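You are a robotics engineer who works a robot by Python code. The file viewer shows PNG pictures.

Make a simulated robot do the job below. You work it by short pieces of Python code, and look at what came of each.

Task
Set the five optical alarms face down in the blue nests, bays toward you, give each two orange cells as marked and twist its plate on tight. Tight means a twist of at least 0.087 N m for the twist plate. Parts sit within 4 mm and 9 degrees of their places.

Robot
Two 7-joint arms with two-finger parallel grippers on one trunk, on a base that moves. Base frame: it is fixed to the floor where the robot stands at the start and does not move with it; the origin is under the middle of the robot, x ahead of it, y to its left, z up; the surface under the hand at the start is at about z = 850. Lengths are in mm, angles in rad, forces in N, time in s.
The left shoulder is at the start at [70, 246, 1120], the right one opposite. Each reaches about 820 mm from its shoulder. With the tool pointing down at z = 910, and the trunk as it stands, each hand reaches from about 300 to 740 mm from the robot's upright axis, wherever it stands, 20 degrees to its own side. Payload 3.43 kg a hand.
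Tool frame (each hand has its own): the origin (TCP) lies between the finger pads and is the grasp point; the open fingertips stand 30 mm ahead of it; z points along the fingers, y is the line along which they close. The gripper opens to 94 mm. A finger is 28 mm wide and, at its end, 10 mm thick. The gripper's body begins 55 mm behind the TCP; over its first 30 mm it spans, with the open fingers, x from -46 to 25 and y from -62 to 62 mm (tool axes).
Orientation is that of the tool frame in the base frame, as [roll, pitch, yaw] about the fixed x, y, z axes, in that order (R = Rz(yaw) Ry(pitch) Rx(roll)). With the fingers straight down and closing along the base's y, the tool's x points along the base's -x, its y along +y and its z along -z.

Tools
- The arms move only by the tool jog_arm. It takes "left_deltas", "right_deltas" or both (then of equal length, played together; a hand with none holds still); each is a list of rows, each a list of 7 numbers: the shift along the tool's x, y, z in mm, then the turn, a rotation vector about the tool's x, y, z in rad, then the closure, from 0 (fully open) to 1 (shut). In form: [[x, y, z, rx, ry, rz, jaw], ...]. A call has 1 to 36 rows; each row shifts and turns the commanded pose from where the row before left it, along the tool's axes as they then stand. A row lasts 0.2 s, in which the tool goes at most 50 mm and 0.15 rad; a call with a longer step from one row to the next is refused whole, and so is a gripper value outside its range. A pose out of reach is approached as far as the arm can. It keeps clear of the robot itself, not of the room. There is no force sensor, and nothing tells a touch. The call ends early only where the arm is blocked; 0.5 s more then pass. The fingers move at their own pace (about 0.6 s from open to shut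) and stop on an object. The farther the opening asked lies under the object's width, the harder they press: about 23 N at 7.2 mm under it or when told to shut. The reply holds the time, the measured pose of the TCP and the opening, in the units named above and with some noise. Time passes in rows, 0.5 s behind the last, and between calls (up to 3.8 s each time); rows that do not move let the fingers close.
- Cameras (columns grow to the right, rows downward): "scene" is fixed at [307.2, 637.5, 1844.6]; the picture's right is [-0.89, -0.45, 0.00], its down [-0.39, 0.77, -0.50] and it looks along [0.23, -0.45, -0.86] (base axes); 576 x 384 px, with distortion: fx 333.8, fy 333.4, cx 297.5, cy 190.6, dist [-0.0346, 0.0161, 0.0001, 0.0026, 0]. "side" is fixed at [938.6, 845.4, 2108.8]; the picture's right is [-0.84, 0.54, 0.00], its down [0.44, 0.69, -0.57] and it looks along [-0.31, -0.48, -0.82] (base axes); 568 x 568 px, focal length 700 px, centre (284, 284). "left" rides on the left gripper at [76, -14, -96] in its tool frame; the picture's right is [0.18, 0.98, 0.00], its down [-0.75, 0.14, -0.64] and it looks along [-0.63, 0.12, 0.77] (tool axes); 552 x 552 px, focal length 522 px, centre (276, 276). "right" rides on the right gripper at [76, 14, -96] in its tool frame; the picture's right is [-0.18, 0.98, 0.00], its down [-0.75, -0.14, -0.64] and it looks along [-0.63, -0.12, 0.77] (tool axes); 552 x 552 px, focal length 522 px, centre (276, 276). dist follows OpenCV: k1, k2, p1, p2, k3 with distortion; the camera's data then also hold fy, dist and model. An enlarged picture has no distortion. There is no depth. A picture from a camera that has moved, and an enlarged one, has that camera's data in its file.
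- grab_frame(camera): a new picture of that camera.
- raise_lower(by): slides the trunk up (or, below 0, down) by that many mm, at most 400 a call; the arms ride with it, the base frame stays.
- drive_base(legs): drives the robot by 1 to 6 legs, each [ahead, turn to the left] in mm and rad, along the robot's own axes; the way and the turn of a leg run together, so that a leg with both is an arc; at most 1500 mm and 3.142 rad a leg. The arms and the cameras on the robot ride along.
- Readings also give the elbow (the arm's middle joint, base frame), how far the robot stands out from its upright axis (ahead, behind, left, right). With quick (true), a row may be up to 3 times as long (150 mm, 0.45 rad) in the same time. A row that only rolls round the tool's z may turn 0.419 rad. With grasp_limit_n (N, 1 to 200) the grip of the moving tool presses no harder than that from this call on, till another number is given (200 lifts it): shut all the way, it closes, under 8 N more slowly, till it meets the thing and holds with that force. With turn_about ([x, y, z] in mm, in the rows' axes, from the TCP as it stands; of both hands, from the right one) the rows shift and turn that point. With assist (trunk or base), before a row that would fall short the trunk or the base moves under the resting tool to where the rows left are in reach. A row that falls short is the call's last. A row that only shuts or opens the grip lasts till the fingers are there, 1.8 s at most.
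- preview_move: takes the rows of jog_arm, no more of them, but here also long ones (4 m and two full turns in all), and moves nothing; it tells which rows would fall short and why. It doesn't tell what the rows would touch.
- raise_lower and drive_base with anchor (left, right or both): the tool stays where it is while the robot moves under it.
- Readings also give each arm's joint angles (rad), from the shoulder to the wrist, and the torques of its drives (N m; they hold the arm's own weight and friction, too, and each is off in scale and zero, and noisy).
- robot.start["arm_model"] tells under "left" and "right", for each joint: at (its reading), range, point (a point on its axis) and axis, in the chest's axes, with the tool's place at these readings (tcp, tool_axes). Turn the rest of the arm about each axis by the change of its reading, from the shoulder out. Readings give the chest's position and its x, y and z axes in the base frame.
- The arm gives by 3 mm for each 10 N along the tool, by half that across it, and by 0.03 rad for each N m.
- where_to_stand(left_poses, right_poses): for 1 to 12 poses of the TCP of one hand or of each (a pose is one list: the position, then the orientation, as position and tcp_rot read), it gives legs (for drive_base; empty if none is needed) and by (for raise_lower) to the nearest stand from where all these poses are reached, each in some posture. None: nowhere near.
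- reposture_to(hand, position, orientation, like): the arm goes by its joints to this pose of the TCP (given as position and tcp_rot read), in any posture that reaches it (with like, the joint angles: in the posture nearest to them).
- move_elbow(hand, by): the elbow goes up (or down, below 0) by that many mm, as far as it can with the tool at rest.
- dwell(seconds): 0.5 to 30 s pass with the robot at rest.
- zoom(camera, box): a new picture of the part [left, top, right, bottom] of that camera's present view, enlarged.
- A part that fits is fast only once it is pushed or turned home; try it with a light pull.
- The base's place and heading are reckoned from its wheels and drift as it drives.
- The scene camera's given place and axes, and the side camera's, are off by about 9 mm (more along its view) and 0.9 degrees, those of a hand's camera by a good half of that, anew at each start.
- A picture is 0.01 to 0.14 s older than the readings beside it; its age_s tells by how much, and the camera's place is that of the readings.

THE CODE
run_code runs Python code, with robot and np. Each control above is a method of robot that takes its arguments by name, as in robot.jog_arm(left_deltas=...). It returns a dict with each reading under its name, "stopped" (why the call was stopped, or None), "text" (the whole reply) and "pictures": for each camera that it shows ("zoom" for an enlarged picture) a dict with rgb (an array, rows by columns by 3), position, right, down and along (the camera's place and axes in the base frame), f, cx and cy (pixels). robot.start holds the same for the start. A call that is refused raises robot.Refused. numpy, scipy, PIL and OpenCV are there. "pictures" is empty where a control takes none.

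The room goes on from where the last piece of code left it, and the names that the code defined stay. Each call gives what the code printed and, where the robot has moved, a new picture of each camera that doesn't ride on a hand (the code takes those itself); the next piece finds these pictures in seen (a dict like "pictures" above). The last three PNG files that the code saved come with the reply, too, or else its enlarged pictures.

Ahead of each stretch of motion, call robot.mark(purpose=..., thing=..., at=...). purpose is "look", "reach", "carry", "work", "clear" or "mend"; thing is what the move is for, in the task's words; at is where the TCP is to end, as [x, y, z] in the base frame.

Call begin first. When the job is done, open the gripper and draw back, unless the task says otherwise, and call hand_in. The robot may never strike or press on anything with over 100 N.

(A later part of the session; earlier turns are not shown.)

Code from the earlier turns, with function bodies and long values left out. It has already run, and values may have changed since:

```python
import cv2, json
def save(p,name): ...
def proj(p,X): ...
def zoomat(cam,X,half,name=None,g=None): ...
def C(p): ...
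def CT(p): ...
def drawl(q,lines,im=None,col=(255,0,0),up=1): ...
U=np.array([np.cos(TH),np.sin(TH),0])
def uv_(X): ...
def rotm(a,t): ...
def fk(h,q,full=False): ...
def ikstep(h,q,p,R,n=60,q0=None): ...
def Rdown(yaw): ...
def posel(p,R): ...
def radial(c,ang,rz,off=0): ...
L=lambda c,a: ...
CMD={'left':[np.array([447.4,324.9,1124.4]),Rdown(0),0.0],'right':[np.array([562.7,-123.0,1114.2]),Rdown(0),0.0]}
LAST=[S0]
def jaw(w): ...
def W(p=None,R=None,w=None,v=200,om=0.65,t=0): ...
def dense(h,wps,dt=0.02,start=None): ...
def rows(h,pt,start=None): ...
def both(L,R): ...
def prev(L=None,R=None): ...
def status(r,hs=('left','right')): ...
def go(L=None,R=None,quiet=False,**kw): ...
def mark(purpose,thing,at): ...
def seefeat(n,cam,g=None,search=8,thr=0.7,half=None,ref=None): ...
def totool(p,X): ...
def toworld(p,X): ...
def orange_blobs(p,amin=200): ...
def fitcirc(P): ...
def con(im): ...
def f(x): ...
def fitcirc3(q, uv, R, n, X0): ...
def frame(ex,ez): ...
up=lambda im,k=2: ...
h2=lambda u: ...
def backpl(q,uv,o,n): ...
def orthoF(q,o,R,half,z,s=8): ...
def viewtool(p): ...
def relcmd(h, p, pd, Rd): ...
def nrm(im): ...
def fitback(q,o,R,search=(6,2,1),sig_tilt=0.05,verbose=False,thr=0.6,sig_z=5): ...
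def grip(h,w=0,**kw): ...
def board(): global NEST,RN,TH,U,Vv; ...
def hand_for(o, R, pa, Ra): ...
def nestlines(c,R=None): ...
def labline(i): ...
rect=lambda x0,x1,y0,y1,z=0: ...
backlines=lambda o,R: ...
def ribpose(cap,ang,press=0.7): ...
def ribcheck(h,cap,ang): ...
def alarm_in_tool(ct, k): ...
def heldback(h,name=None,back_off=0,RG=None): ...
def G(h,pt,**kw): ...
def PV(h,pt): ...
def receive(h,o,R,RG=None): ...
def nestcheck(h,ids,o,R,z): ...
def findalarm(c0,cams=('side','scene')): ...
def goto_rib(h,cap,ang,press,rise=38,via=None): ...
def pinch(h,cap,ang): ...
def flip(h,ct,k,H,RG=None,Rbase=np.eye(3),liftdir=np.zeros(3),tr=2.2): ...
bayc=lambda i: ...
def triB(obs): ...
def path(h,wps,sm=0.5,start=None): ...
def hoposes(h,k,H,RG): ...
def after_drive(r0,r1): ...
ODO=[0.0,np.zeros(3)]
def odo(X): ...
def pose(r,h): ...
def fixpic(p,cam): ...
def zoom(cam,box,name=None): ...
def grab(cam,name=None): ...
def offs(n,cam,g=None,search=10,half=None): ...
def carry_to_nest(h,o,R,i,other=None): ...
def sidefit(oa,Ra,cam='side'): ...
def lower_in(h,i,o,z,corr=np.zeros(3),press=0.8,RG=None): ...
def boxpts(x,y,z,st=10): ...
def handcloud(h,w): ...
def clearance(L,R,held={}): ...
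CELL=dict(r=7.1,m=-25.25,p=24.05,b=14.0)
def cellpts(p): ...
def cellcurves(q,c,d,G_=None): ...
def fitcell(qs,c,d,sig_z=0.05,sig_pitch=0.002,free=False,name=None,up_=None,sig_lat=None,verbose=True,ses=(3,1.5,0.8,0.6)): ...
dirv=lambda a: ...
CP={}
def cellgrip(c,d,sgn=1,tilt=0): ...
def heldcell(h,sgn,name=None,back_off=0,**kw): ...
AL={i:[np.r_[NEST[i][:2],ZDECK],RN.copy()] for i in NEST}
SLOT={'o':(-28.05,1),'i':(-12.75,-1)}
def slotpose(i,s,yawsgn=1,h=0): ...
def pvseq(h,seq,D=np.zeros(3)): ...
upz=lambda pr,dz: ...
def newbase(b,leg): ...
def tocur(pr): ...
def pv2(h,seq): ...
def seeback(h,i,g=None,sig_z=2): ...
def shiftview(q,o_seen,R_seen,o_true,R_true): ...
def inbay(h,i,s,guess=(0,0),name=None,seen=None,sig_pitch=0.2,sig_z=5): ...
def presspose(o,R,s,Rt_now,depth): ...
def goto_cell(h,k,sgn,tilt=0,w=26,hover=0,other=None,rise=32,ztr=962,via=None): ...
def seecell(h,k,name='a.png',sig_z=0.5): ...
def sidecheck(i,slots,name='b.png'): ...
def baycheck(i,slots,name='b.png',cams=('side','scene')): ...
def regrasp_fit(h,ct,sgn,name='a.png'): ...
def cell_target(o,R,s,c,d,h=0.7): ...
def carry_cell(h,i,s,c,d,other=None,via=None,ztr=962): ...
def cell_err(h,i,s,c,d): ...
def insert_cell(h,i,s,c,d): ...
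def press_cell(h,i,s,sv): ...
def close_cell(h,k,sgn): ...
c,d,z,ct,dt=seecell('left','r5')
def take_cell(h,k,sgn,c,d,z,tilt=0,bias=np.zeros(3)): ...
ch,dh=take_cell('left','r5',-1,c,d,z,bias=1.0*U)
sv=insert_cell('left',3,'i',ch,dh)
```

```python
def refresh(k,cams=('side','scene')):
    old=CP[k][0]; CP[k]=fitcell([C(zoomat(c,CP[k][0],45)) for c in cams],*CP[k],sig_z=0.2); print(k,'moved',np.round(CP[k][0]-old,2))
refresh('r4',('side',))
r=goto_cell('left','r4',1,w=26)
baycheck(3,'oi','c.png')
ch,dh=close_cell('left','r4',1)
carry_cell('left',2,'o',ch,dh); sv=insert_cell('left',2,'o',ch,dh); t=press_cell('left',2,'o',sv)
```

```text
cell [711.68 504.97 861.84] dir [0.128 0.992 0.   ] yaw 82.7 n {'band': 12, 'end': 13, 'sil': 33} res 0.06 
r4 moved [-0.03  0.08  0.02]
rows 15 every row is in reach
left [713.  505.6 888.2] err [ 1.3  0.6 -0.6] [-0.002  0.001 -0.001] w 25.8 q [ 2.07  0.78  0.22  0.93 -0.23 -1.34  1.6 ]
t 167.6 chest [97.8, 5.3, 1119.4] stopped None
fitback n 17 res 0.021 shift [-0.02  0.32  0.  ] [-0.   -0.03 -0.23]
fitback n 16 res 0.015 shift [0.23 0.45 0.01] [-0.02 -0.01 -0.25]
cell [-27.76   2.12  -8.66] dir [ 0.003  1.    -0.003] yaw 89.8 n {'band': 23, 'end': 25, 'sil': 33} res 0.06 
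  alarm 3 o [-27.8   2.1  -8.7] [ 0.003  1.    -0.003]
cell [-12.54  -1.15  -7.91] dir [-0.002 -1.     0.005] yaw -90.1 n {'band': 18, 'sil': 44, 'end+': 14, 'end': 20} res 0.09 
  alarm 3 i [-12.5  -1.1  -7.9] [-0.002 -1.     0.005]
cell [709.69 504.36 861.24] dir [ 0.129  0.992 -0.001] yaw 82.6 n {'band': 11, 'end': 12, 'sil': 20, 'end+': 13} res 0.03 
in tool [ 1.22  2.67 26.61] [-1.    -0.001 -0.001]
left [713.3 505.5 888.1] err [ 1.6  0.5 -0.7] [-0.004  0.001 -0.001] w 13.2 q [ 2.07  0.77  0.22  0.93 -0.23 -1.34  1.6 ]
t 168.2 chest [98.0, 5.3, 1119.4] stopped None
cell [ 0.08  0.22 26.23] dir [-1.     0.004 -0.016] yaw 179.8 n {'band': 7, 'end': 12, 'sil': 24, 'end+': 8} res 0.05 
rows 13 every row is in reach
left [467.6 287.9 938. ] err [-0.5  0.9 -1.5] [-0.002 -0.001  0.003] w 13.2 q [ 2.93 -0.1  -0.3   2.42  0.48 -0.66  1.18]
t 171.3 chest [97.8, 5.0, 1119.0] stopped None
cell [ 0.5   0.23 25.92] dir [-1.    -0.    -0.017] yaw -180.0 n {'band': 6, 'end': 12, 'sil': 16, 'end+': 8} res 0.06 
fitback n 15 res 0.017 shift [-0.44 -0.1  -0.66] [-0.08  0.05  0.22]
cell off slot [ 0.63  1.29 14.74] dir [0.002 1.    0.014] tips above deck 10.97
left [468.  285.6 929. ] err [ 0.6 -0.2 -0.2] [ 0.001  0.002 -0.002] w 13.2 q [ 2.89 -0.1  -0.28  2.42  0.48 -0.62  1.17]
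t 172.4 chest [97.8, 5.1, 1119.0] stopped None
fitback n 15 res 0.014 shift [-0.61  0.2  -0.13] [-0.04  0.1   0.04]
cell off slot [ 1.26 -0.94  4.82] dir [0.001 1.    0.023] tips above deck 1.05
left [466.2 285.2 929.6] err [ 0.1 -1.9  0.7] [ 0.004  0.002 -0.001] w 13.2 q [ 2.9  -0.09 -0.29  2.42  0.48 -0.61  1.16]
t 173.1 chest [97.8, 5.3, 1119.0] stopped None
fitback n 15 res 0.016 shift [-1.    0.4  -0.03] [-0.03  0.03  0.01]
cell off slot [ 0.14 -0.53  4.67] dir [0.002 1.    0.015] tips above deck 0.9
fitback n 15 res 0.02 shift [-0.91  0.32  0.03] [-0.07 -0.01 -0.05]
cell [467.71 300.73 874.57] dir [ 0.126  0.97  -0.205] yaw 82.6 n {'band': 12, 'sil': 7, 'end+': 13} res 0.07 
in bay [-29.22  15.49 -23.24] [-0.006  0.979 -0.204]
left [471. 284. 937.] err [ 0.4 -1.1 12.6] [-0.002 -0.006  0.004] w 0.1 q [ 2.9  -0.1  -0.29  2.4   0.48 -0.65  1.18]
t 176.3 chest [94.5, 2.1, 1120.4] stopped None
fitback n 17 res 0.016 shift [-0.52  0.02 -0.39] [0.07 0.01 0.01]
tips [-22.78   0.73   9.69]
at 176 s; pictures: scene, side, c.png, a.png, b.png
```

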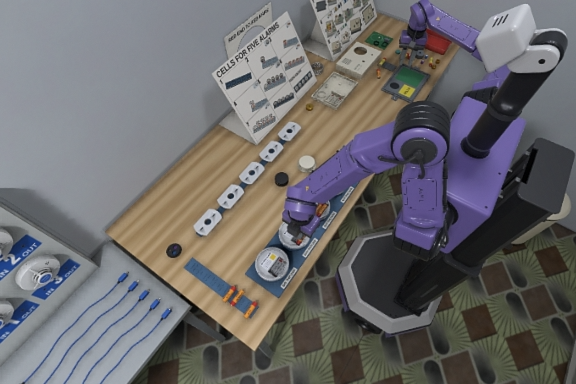

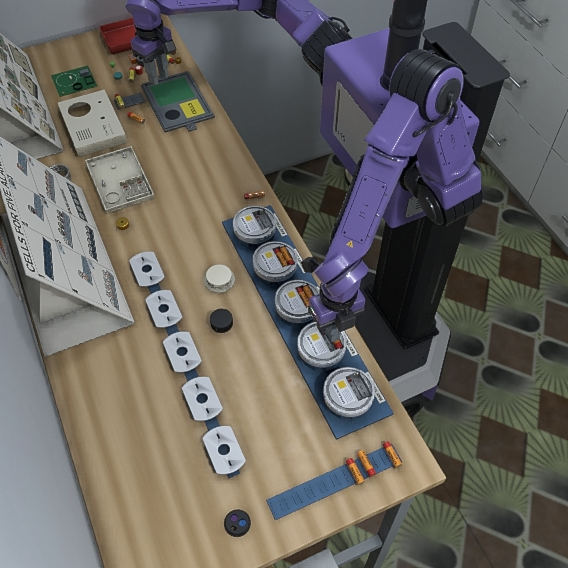

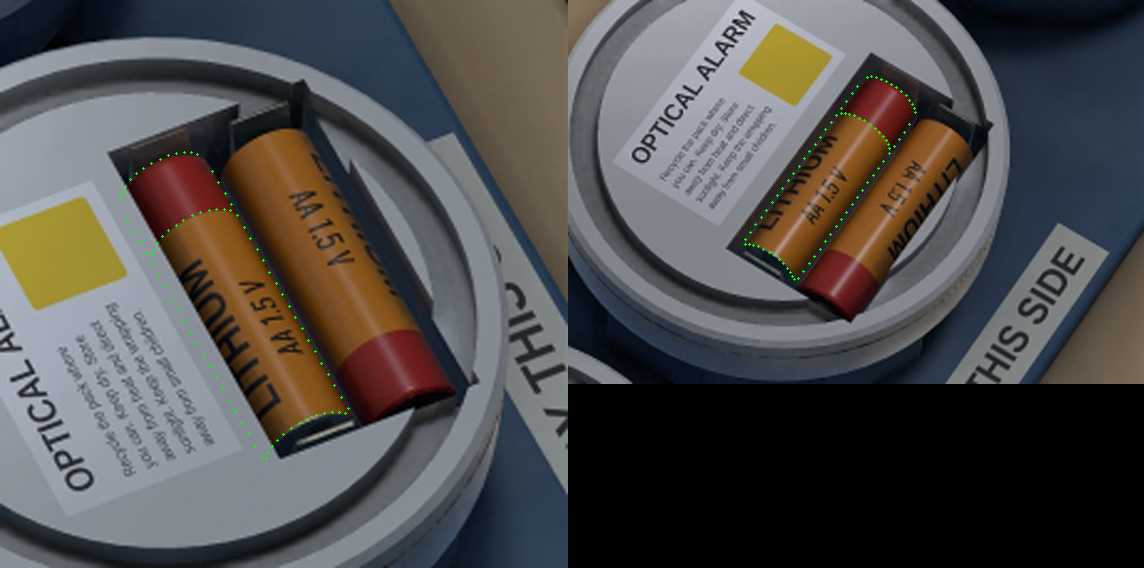

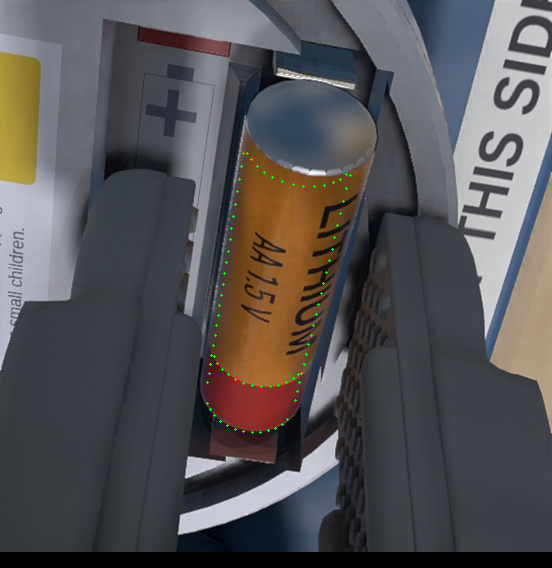

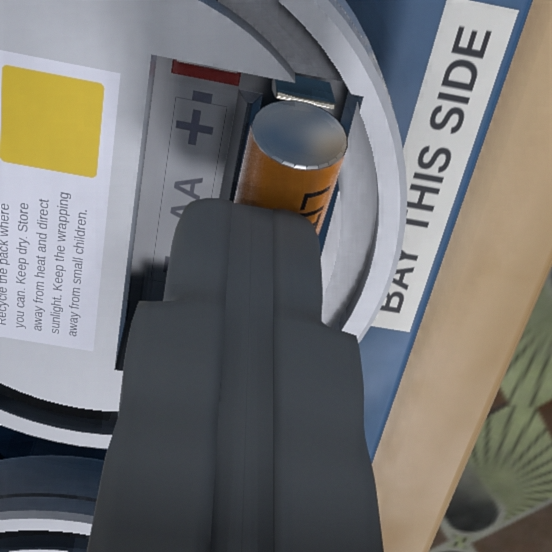

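```python
print(LAST[0]['left_joint torques'])
jam_s=zoomat('side',bayc(2)+[0,0,10],42); jam_h=zoom('left',[210,60,360,210])
p0,R0,_=CMD['left']; mark('mend','orange cell',p0+[0,0,20])
r=go(path('left',[W(p0+[0,0,20],v=45)],sm=0.3))
jam_h2=zoom('left',[210,40,360,190]); s2=zoomat('side',bayc(2)+[0,0,10],42); s3=zoomat('scene',bayc(2)+[0,0,10],42)
save(np.hstack([jam_h['rgb'],jam_h2['rgb']]),'a.png'); save(np.hstack([jam_s['rgb'],s2['rgb']]),'b.png'); save(s3,'c.png')
o,R,z=seeback('left',2); print('tips',(toworld(z,[0,0,30])-o)@R)
```

```text
[-1.75, 2.17, 1.27, 0.71, 0.25, 0.19, 0.12]
left [471.3 283.4 944.1] err [ 0.7 -1.7 -0.3] [-0.001  0.002  0.   ] w 0.1 q [ 2.93 -0.12 -0.29  2.4   0.49 -0.69  1.2 ]
t 177.4 chest [96.2, 5.1, 1119.6] stopped None
fitback n 17 res 0.018 shift [-0.41  0.38  0.08] [-0.05 -0.    0.09]
tips [-23.0988413    0.21345424  16.70703034]
at 177 s; pictures: scene, side, a.png, b.png, c.png
```

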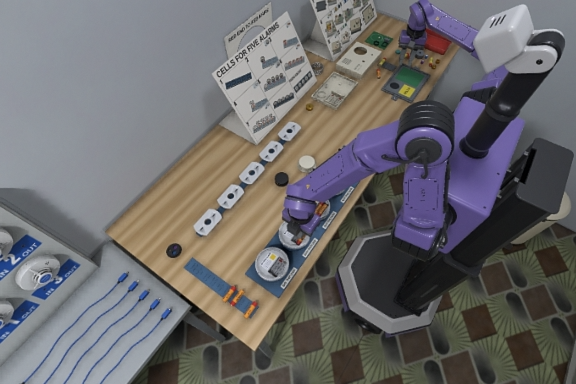

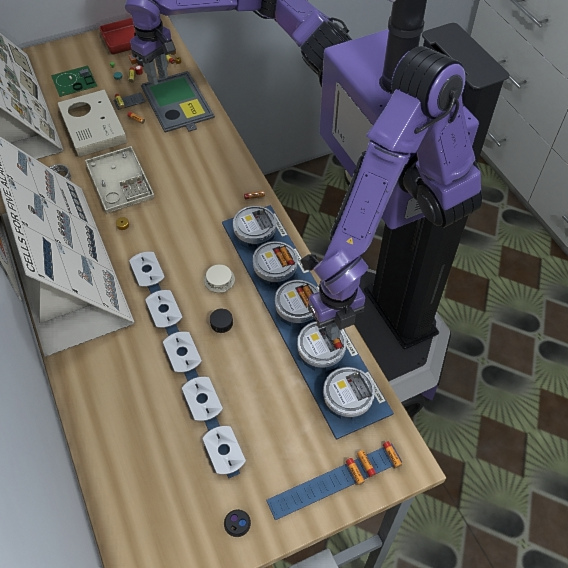

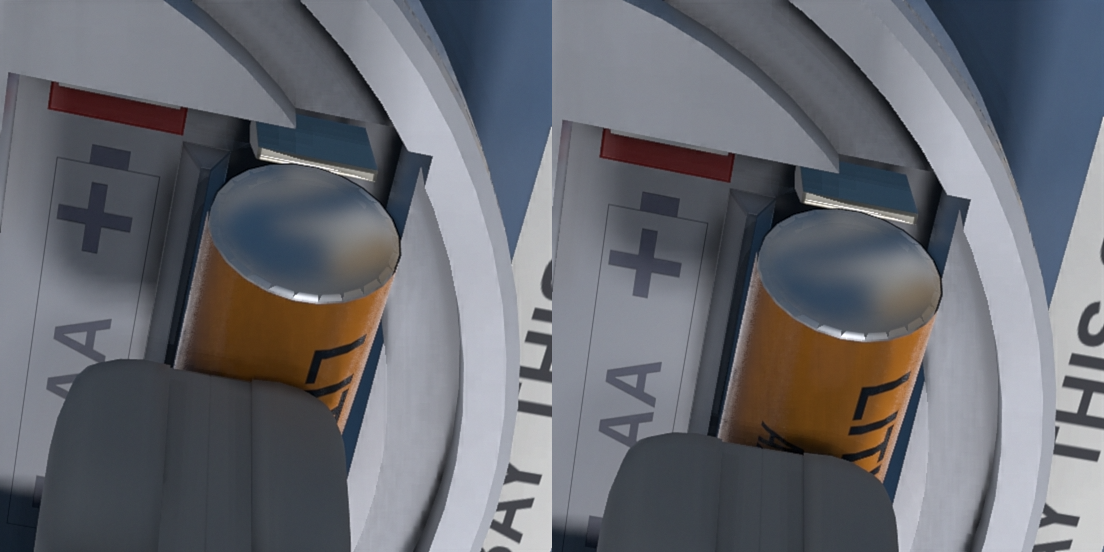

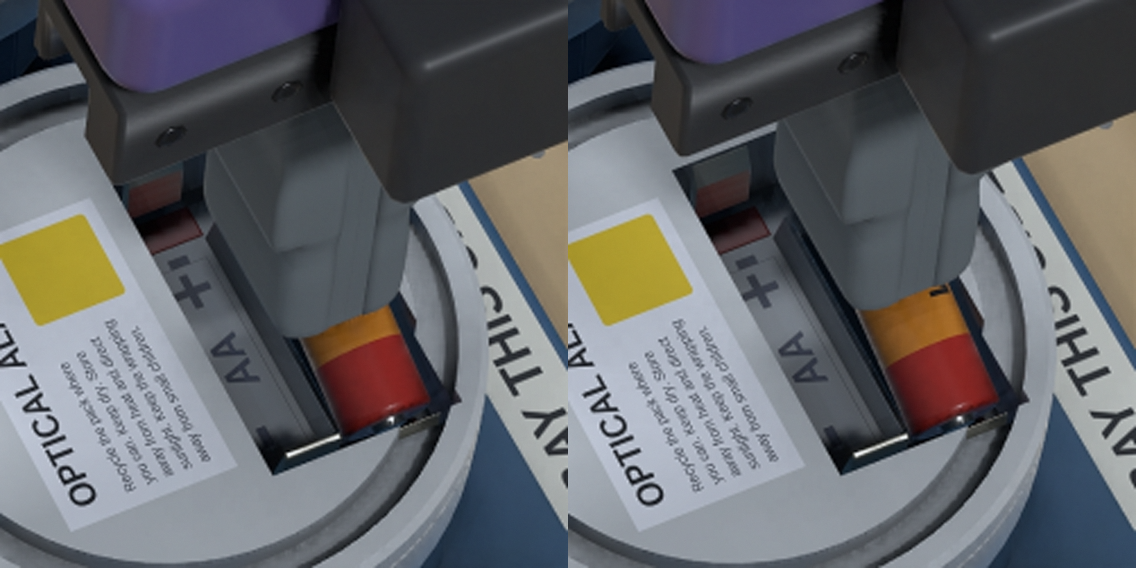

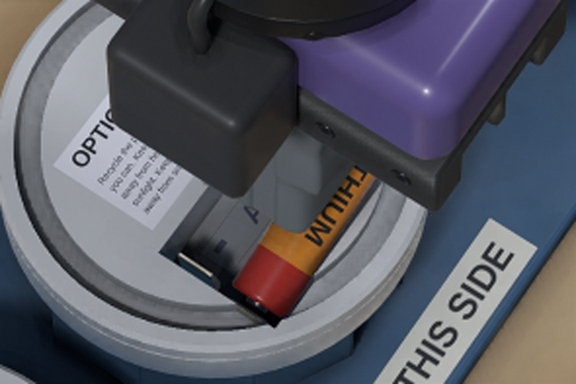

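```python
def bayviews(h,i,cams=('side','scene'),half=40):
    o,R=AL[i]; qs=[]
    for cam in cams:
        res_=fitback(C(zoomat(cam,o,55)),o,R,sig_tilt=0.001,sig_z=0.2)
        if res_ is None: continue
        qs.append(shiftview(C(zoomat(cam,bayc(i)+[0,0,8],half)),*res_,np.zeros(3),np.eye(3)))
    if h:
        o_,R_,z=seeback(h,i); qs.append(shiftview(C(zoomat(h,o_+R_@[-22,0,0],36)),o_,R_,np.zeros(3),np.eye(3)))
    return qs
qs=bayviews('left',2)
c,d=fitcell(qs,[-28.3,1,-1],[0,1,-0.3],sig_z=4,sig_pitch=0.2,name='a.png',ses=(3,2,1,0.6))
n=np.cross(d,[1,0,0]); n*=np.sign(n[2]); print('pitch',np.degrees(np.arcsin(d[2])),'minus bottom',c-24.95*d-7.05*n,'minus top',c-24.95*d+7.05*n,'plus bottom',c+23.6*d-7.05*n,'plus top',c+23.6*d+7.05*n,'nub',c+24.8*d)
save(up(qs[-1]['rgb']),'b.png')
```

```text
fitback n 17 res 0.019 shift [-0.42  0.38  0.08] [-0.05 -0.    0.09]
cell [-27.58   0.6   -1.24] dir [ 0.005  0.952 -0.305] yaw 89.7 n {'band': 13, 'sil': 23, 'end': 10} res 0.08 
pitch -17.77166898448842 minus bottom [-27.71481491 -25.30881414  -0.34012361] minus top [-27.71481491 -21.00514913  13.08680707] plus bottom [-27.44810016  20.92363156 -15.15877157] plus top [-27.44810016  25.22729657  -1.73184089] nub [-27.44150783  24.21818157  -8.81157559]
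at 177 s; pictures: a.png, b.png
```

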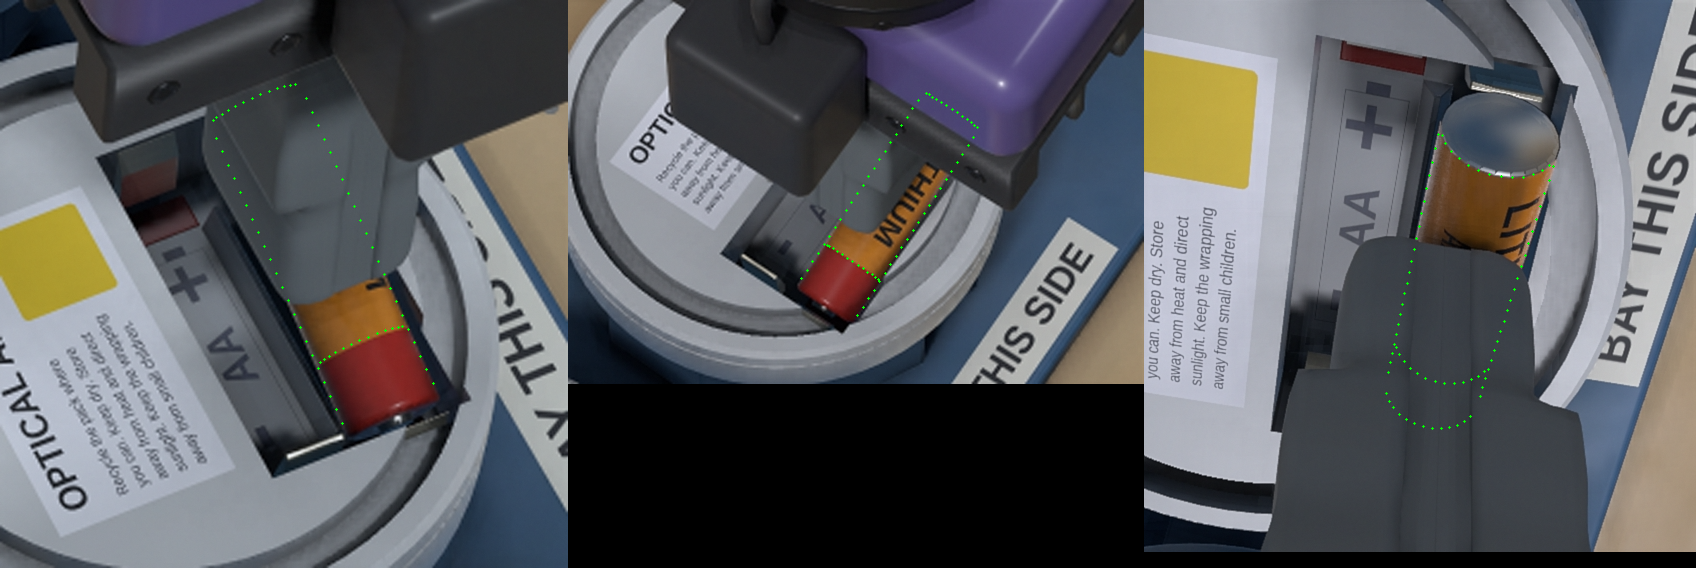

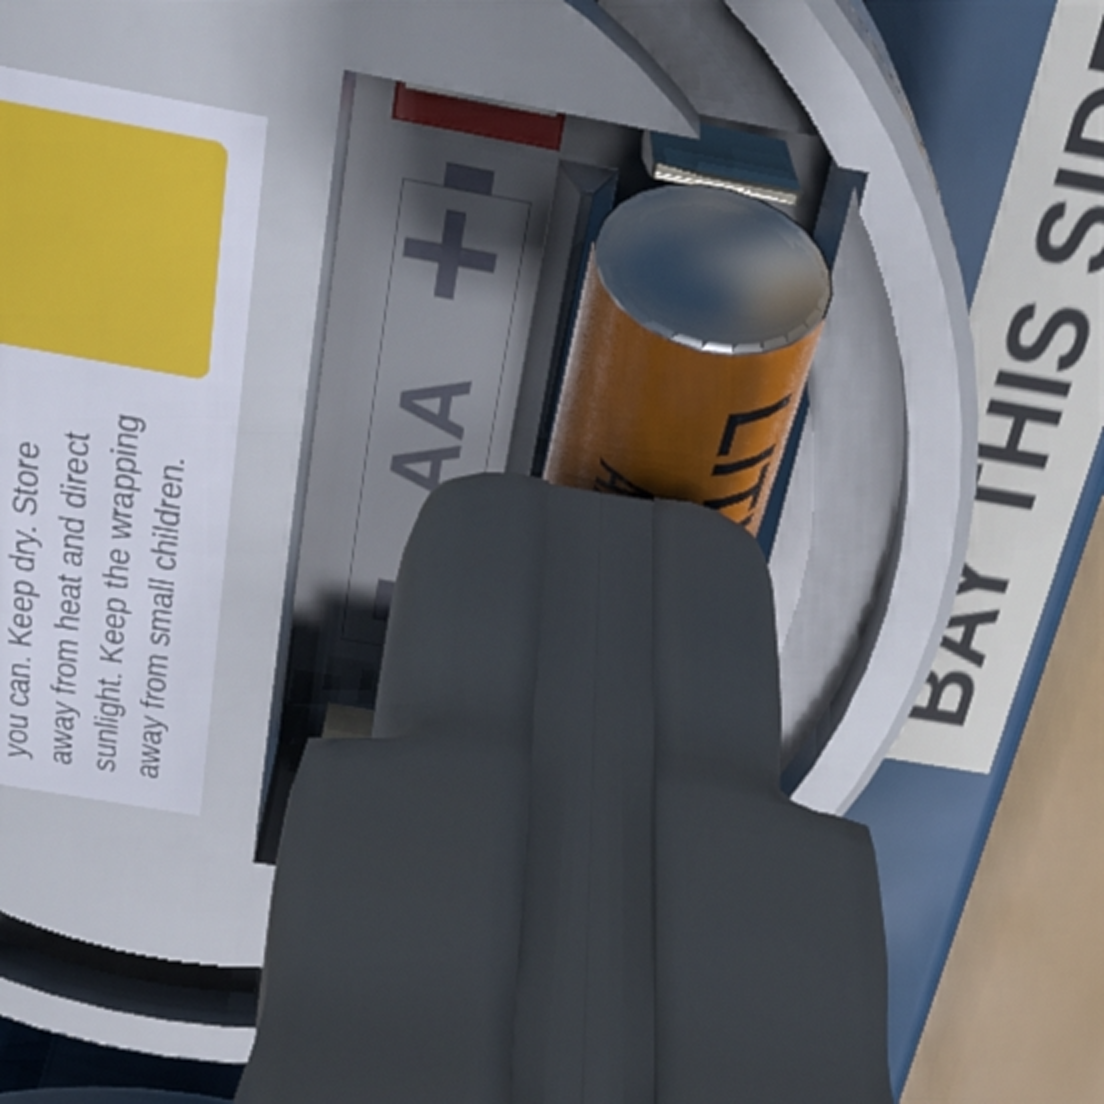

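```python
Rt=frame(-R[:,1],-R[:,2])
def at_(x,y,zt): return relcmd('left',z,o+R@[x,y,30+zt],Rt)
pa,Ra_=at_(-27.6,-41,17.5); pb,_=at_(-27.6,-40.5,6.3); pc,_=at_(-27.6,-34.9,6.0)
mark('mend','orange cell',pc)
r=go(path('left',[W(pa,Ra_,v=70),W(t=0.1),W(pb,v=40),W(pc,v=12)],sm=0.25))
o2_,R2_,z2_=seeback('left',2); print('tips',(toworld(z2_,[0,0,30])-o2_)@R2_)
qs=bayviews(None,2); c,d=fitcell(qs,[-27.8,2,-2.5],[0,1,-0.25],sig_z=4,sig_pitch=0.2,name='a.png',ses=(3,2,1,0.6))
def ends(c,d):
    n=np.cross(d,[1,0,0]); n*=np.sign(n[2]); print('pitch',round(np.degrees(np.arcsin(d[2])),1),'minus bottom',np.round(c-24.95*d-7.05*n,1),'plus bottom',np.round(c+23.6*d-7.05*n,1),'nub',np.round(c+24.8*d,1))
    return c-24.95*d-7.05*n
ends(c,d); grab('left','b.png')
```

```text
left [461.9 249.7 932.8] err [ 0.4 -1.  -0.9] [-0.     0.     0.006] w 0.1 q [ 2.93 -0.22 -0.18  2.45  0.65 -0.66  1.17]
t 179.4 chest [96.6, 5.3, 1119.7] stopped None
fitback n 17 res 0.013 shift [-0.15  1.69 -0.16] [-0.04  0.06 -0.95]
tips [-26.63963961 -36.1044842    5.21859865]
cell [-27.89   2.4   -3.4 ] dir [-0.005  0.97  -0.241] yaw 90.3 n {'band': 25, 'end': 26, 'sil': 49} res 0.04 
pitch -14.0 minus bottom [-27.8 -23.5  -4.2] plus bottom [-28.   23.6 -15.9] nub [-28.   26.5  -9.4]
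at 179 s; pictures: scene, side, a.png, b.png
```

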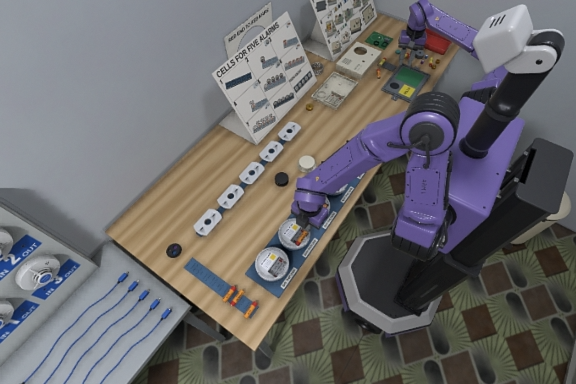

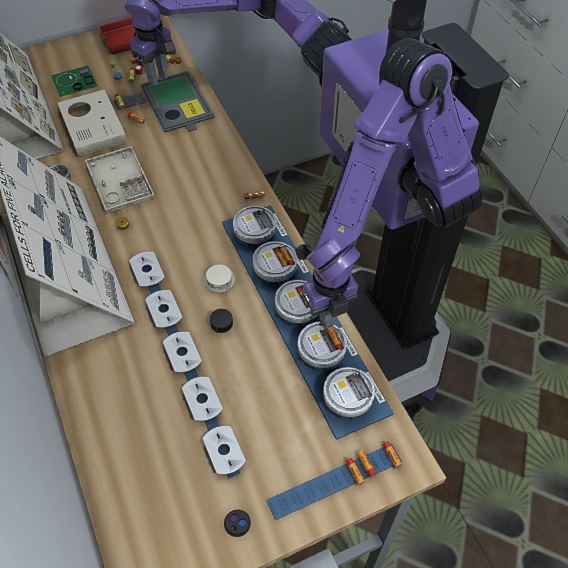

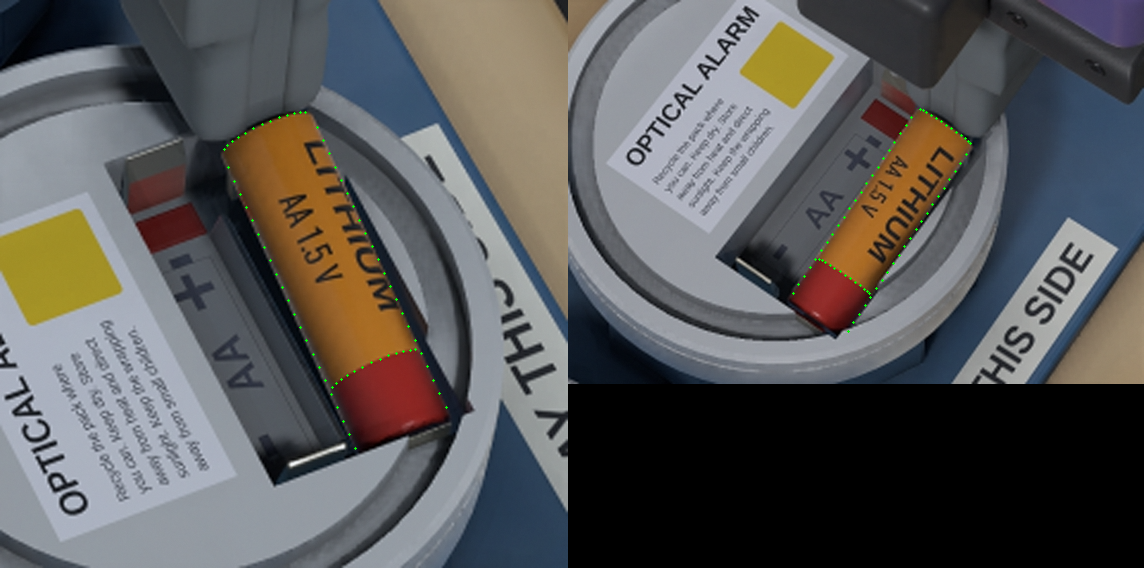

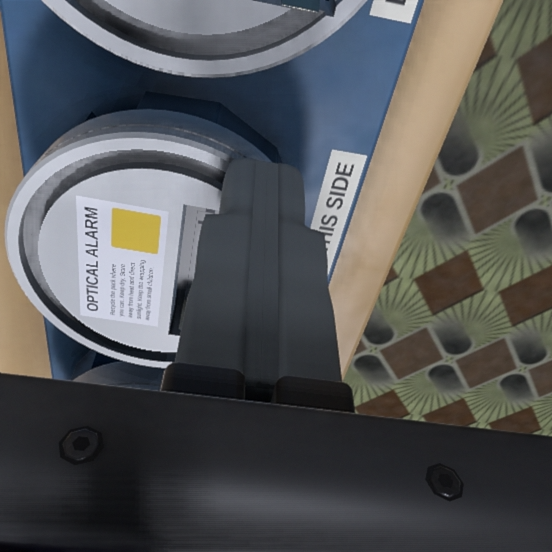

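```python
o,R,z=o2_,R2_,z2_; Rt=frame(-R[:,1],-R[:,2])
pa,Ra_=at_(-26.5,-38,14.5); pb,_=at_(-23,-3,14.5); pc,_=at_(-23,-3,3.0); pd,_=at_(-23,-2,-3.6)
mark('work','orange cell',pd)
r=go(path('left',[W(pa,Ra_,v=45),W(t=0.1),W(pb,v=80),W(pc,v=28)],sm=0.25))
o2_,R2_,z2_=seeback('left',2); t=(toworld(z2_,[0,0,30])-o2_)@R2_; print('tips',t)
assert t[2]<6
r=go(path('left',[W(pd,v=25)],sm=0.25))
o2_,R2_,z2_=seeback('left',2); t=(toworld(z2_,[0,0,30])-o2_)@R2_; print('tips',t); zoom('left',[130,50,430,350],'b.png')
```

```text
left [469.3 282.7 933.1] err [-0.9 -0.2  1.6] [ 0.001 -0.     0.002] w 0.1 q [ 2.88 -0.18 -0.3   2.41  0.63 -0.67  1.06]
t 181.1 chest [96.5, 5.0, 1119.6] stopped None
fitback n 17 res 0.015 shift [-0.28  2.36 -0.39] [ 0.13  0.05 -0.98]
tips [-24.05408473  -2.91033083   5.81141512]
left [470.9 283.8 926.4] err [ 0.5 -0.1  1.5] [ 0.001 -0.     0.004] w 0.1 q [ 2.86 -0.17 -0.3   2.41  0.63 -0.64  1.04]
t 182.0 chest [96.7, 5.4, 1119.6] stopped None
fitback n 17 res 0.017 shift [-0.24  1.6  -0.01] [ 0.29  0.05 -1.61]
tips [-23.47862076  -2.88259254  -1.42103564]
at 182 s; pictures: scene, side, b.png
```

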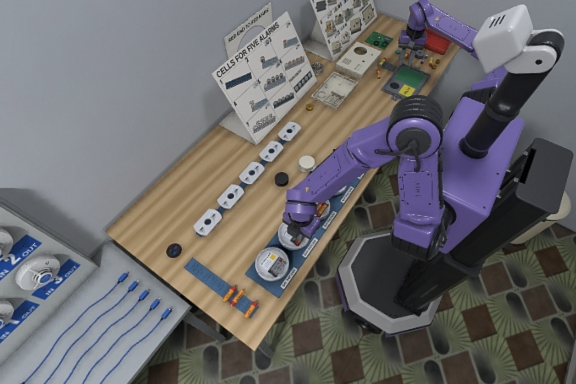

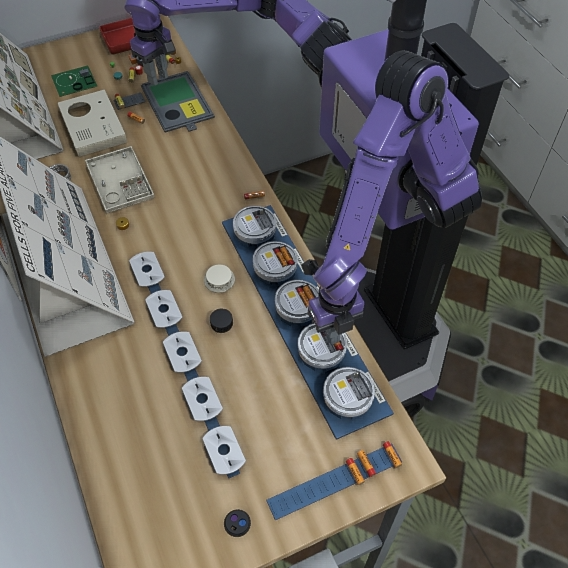

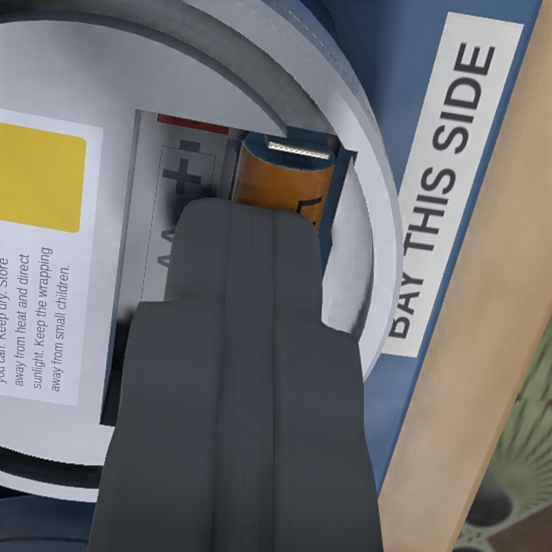

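```python
AIM=1.85
_fitcell=fitcell
def score_cell(qs,c,d):
    # share of outline points that have a colour edge right at them
    tot=0
    for q in qs:
        k=q['f']/np.linalg.norm(c-q['position']); im=cv2.GaussianBlur(np.ascontiguousarray(q['rgb']).astype(np.float32),(0,0),max(0.6,0.08*k))+4
        f1=(im[...,0]-im[...,2])/255; f2=im[...,1]/im[...,0]
        for t,n,o_,kind in cellcurves(q,c,d):
            X=c+d*t+n*CELL['r']; u=proj(q,X); tv=proj(q,X+0.1*(d if kind=='sil' else np.cross(d,n)))-u; nv=np.array([-tv[1],tv[0]])/np.linalg.norm(tv)
            if nv@(proj(q,X+0.1*o_)-u)<0: nv=-nv
            P=(u+np.array([[-0.4*k],[0.4*k]])*nv-0.5).astype(np.float32); v=cv2.remap(f2 if kind=='band' else f1,P[None,:,0],P[None,:,1],cv2.INTER_LINEAR)[0]
            tot+=(v[0]-v[1])>0.09
    return int(tot)
def state_in_bay(h,i,s,name='a.png'):
    qs=bayviews(h,i); x,sg=SLOT[s]; best=None
    for y,zz_,pt in ((2.5,-5,0.17),(1.9,-1.3,0),(2.4,-3.4,-0.24),(0.6,-1.2,-0.31),(1.9,-8.7,0)):
        try: c,d=fitcell(qs,[x,y*sg,zz_],[0,sg,pt],sig_z=4,sig_pitch=0.2,verbose=False,ses=(2.5,1.2,0.6))
        except Exception as e: continue
        sc=score_cell(qs,c,d)
        if best is None or sc>best[0]: best=(sc,c,d)
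    sc,c,d=best; fitcell(qs,c,d,sig_z=1,sig_pitch=0.05,name=name,verbose=False,ses=(0.6,))
    print('in bay score',sc,np.round(c,1),np.round(d,3)); mb=ends(c,d); return c,d,mb,sc
def insert_cell(h,i,s,c,d):
    c2,d2=regrasp_fit(h,c,-np.sign(d[0]),None); assert abs(c2[0]-c[0])<0.8
    e,th_,o,R,z=cell_err(h,i,s,c,d)
    pc,Rc=relcmd(h,z,*cell_target(o,R,s,c,d))
    G(h,path(h,[W(np.r_[pc[:2],pc[2]+6],Rc,v=40),W(pc,v=35)],sm=0.3),quiet=True)
    e,th_,o,R,z=cell_err(h,i,s,c,d); ey=e[1]*SLOT[s][1]
    if abs(e[0])>1.4 or not(-0.9<ey<0.9) or th_>2.2:
        pc,Rc=relcmd(h,z,*cell_target(o,R,s,c,d)); G(h,path(h,[W(pc,Rc,v=20)],sm=0.2),quiet=True); e,th_,o,R,z=cell_err(h,i,s,c,d)
        assert abs(e[0])<1.4 and abs(e[1])<1.0
    c3,d3=regrasp_fit(h,c,-np.sign(d[0]),None); assert abs(c3[0]-c2[0])<0.3
    grip(h,20,quiet=True)
    sv=seeback(h,i); cb,db,mb,sc=state_in_bay(h,i,s)
    assert sc>45 and mb[2]<-2.5 and cb[2]<1.5 and abs(cb[0]-SLOT[s][0])<3 and abs(db[0])<0.12
    return sv
refresh('r3',('side',)); refresh('r2',('side',))
r=goto_cell('left','r3',-1,w=19,hover=15)
c,d,z,ct,dt=seecell('left','r3'); baycheck(2,'o','c.png',('side',))
```

```text
cell [583.37 524.58 861.77] dir [-0.131 -0.991 -0.001] yaw -97.5 n {'band': 13, 'sil': 26, 'end+': 13, 'end': 13} res 0.04 
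r3 moved [ 0.03 -0.27  0.03]
cell [557.24 525.01 861.91] dir [ 0.129  0.992 -0.001] yaw 82.6 n {'band': 12, 'end': 13, 'sil': 19} res 0.03 
r2 moved [ 0.03 -0.05  0.01]
rows 11 every row is in reach
left [583.7 524.9 902.8] err [ 0.3  0.3 -1. ] [0.003 0.003 0.003] w 18.9 q [ 2.43  0.37 -0.65  1.58  0.5  -0.94  0.91]
t 184.6 chest [96.7, 5.5, 1119.6] stopped None
cell [582.26 525.24 860.78] dir [-0.132 -0.991 -0.001] yaw -97.6 n {'band': 11, 'end': 12, 'sil': 40} res 0.04 
in tool [ 0.33  2.55 42.6 ] [ 1.     0.002 -0.002]
fitback n 17 res 0.024 shift [ 0.27  2.45 -0.01] [ 0.01 -0.03 -1.71]
cell [-27.5    2.58  -7.81] dir [-0.001  1.    -0.   ] yaw 90.1 n {'band': 10, 'end': 12, 'sil': 16} res 0.02 
  alarm 2 o [-27.5   2.6  -7.8] [-0.001  1.    -0.   ]
at 185 s; pictures: scene, side, a.png, c.png
```

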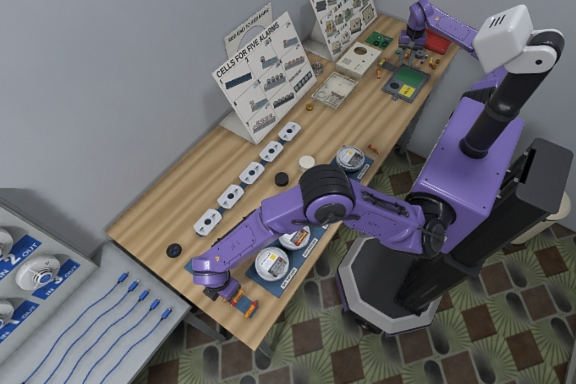

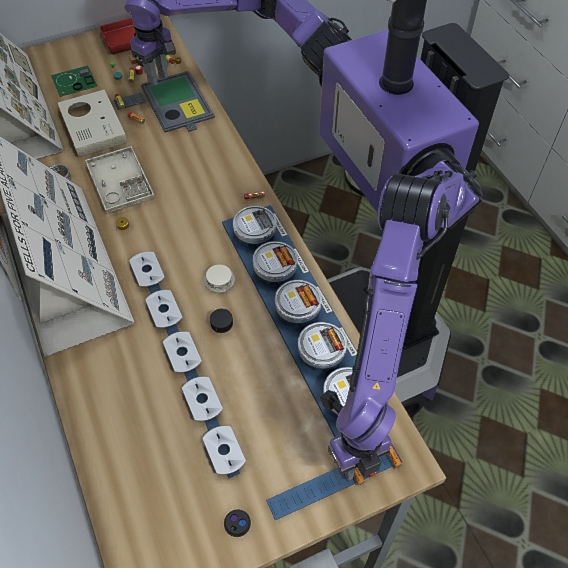

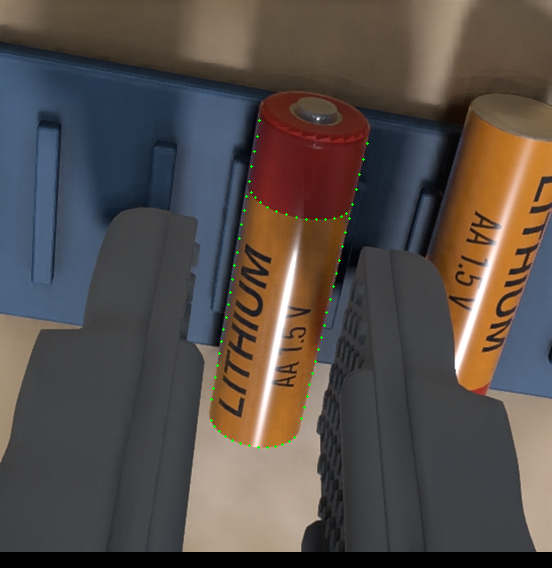

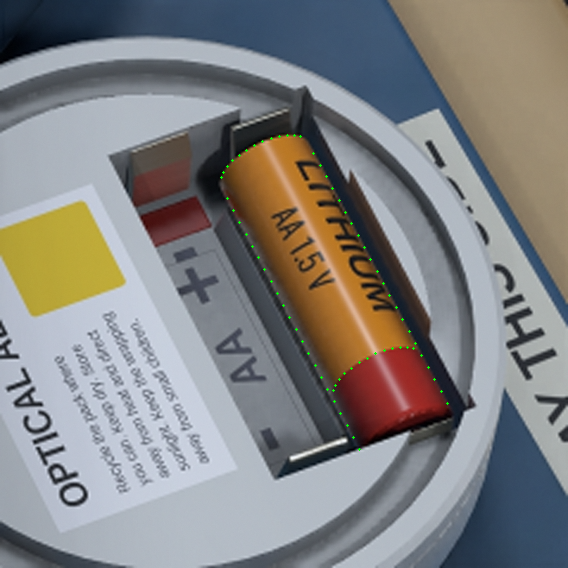

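```python
ch,dh=take_cell('left','r3',-1,c,d,z,bias=0.7*U)
carry_cell('left',2,'i',ch,dh); sv=insert_cell('left',2,'i',ch,dh); t=press_cell('left',2,'i',sv)
```

```text
cell [582.78 523.48 860.61] dir [-0.13  -0.992  0.   ] yaw -97.5 n {'band': 10, 'end': 12, 'sil': 24} res 0.04 
in tool [ 0.87  0.73 26.94] [1.    0.003 0.005]
left [581.3 525.6 888.3] err [-0.1  1.   0.3] [-0.002  0.001  0.005] w 13.1 q [ 2.4   0.39 -0.64  1.58  0.49 -0.91  0.89]
t 186.2 chest [96.7, 5.4, 1119.6] stopped None
cell [ 0.59  0.1  26.88] dir [1.    0.001 0.004] yaw 0.0 n {'band': 12, 'sil': 16, 'end': 6} res 0.04 
rows 11 every row is in reach
left [485.1 285.1 940.1] err [1.8 0.7 0.6] [-0.003 -0.     0.004] w 13.1 q [ 2.87 -0.18 -0.3   2.36  0.62 -0.72  1.08]
t 188.8 chest [97.5, 5.0, 1118.5] stopped None
cell [ 0.7   0.05 26.84] dir [1.    0.001 0.003] yaw 0.0 n {'band': 12, 'sil': 15, 'end': 5} res 0.04 
fitback n 12 res 0.019 shift [-0.27 -0.3   0.61] [0.12 0.03 0.14]
cell off slot [ 2.45  1.31 15.54] dir [ 0.003 -1.     0.   ] tips above deck 12.42
fitback n 11 res 0.018 shift [-0.73 -0.1  -0.4 ] [0.04 0.12 0.07]
cell off slot [-1.15 -0.95  3.56] dir [-0.007 -1.    -0.015] tips above deck 0.45
fitback n 11 res 0.013 shift [-0.62 -0.21 -0.81] [0.13 0.01 0.13]
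cell off slot [0.85 0.32 3.8 ] dir [ 0.001 -1.     0.   ] tips above deck 0.68
cell [ 0.68  0.06 26.86] dir [1.    0.002 0.004] yaw 0.1 n {'band': 12, 'sil': 15, 'end': 5} res 0.04 
fitback n 12 res 0.023 shift [-0.64 -0.46 -0.4 ] [-0.08 -0.05  0.06]
fitback n 12 res 0.023 shift [-0.64 -0.46 -0.4 ] [-0.09 -0.06  0.06]
in bay score 92 [-13.9  -1.7  -4.2] [-0.041 -0.984  0.172]
pitch 9.9 minus bottom [-12.9  21.7 -15.4] plus bottom [-14.8 -26.1  -7. ] nub [-14.9 -26.1   0.1]
left [475.3 286.4 925.7] err [-0.6  0.1  1.6] [ 0.001 -0.005  0.002] w 0.0 q [ 2.84 -0.15 -0.3   2.39  0.61 -0.64  1.04]
t 193.5 chest [96.7, 4.2, 1118.7] stopped None
fitback n 15 res 0.017 shift [-0.69 -2.07 -0.38] [0.   0.04 0.5 ]
tips [-18.09   1.02  -1.58]
at 194 s; pictures: scene, side, a.png, b.png
```

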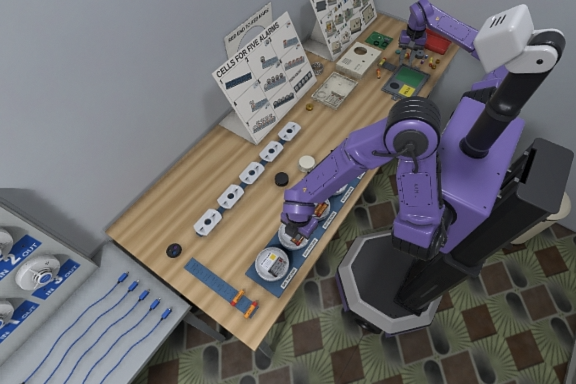

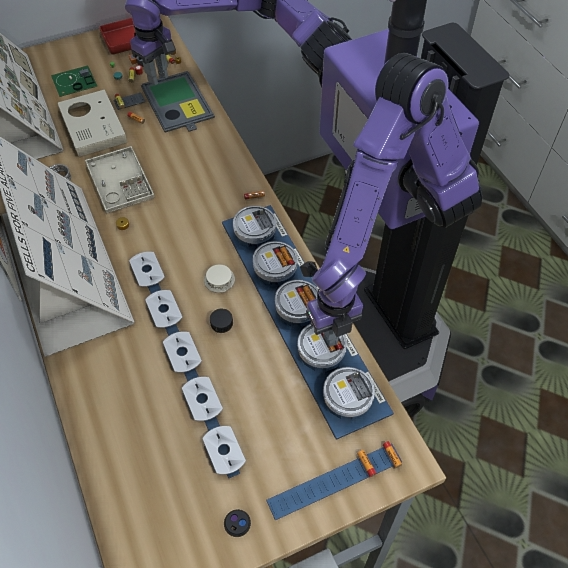

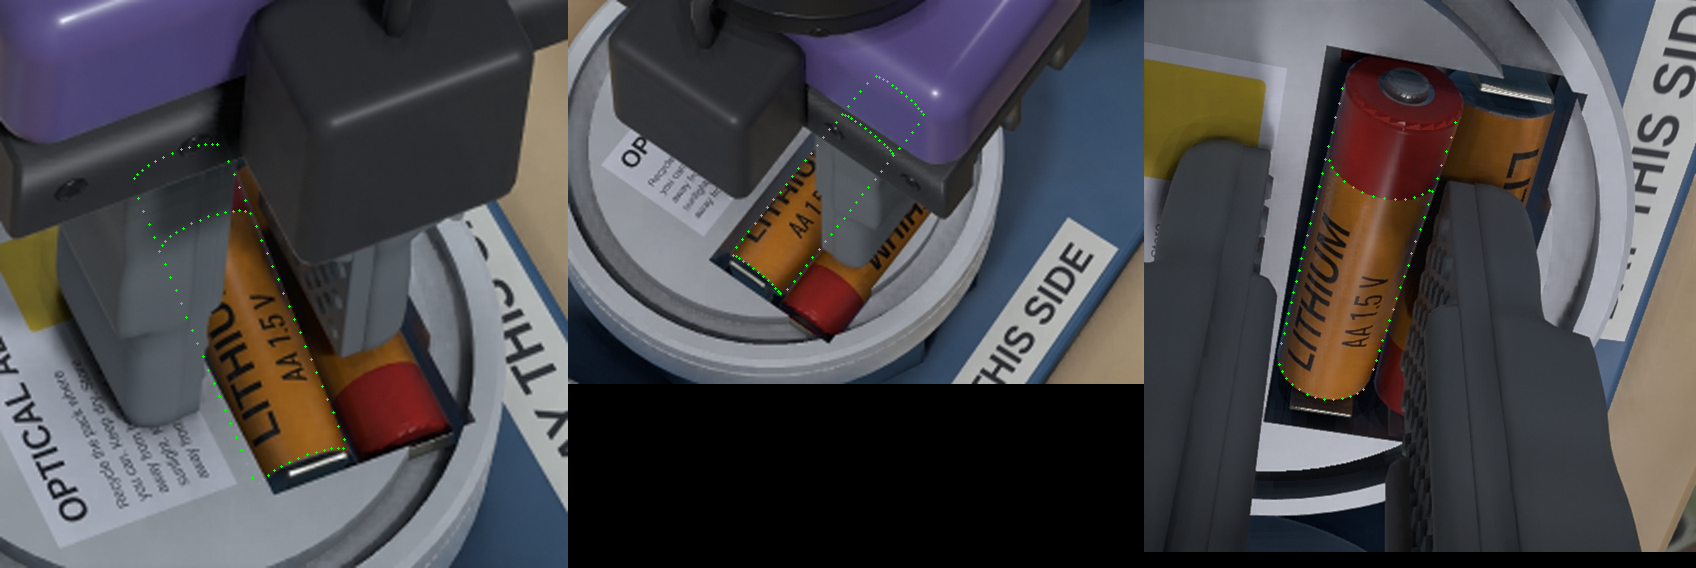

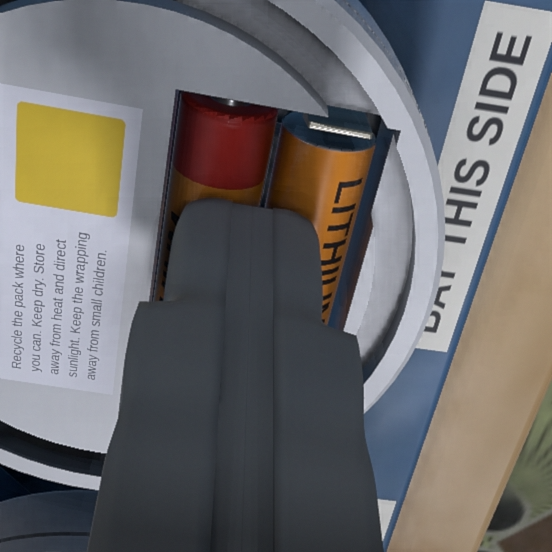

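```python
CMD['left'][0]=CMD['left'][0]+[1.4,0.3,0]
refresh('r2',('side',))
r=goto_cell('left','r2',1,w=26)
baycheck(2,'oi','c.png')
ch,dh=close_cell('left','r2',1)
carry_cell('left',1,'o',ch,dh); sv=insert_cell('left',1,'o',ch,dh); t=press_cell('left',1,'o',sv)
```

```text
cell [556.64 525.09 861.91] dir [ 0.128  0.992 -0.001] yaw 82.6 n {'band': 12, 'end': 13, 'sil': 24} res 0.03 
r2 moved [-0.6   0.08  0.  ]
rows 12 every row is in reach
left [554.8 524.4 888.9] err [-1.8 -0.7 -0. ] [ 0.001  0.    -0.002] w 25.9 q [ 2.47  0.39 -0.67  1.68  0.46 -0.85  0.84]
t 196.3 chest [97.8, 5.7, 1120.3] stopped None
fitback n 17 res 0.023 shift [-0.02 -0.84  0.02] [-0.01 -0.03  0.47]
fitback: too few 1
Traceback (most recent call last):
  File "code98", line 5, in <module>
    baycheck(2,'oi','c.png')
    ~~~~~~~~^^^^^^^^^^^^^^^^
  File "code84", line 5, in baycheck
    o_,R_=sidefit(o,R,cam); z=zoomat(cam,bayc(i)+[0,0,4],40); zs.append(z); qs.append(shiftview(C(z),o_,R_,np.zeros(3),np.eye(3)))
    ^^^^^
TypeError: cannot unpack non-iterable NoneType object
at 196 s; pictures: scene, side, 847_zoom.png, 849_zoom.png, 851_zoom.png
```

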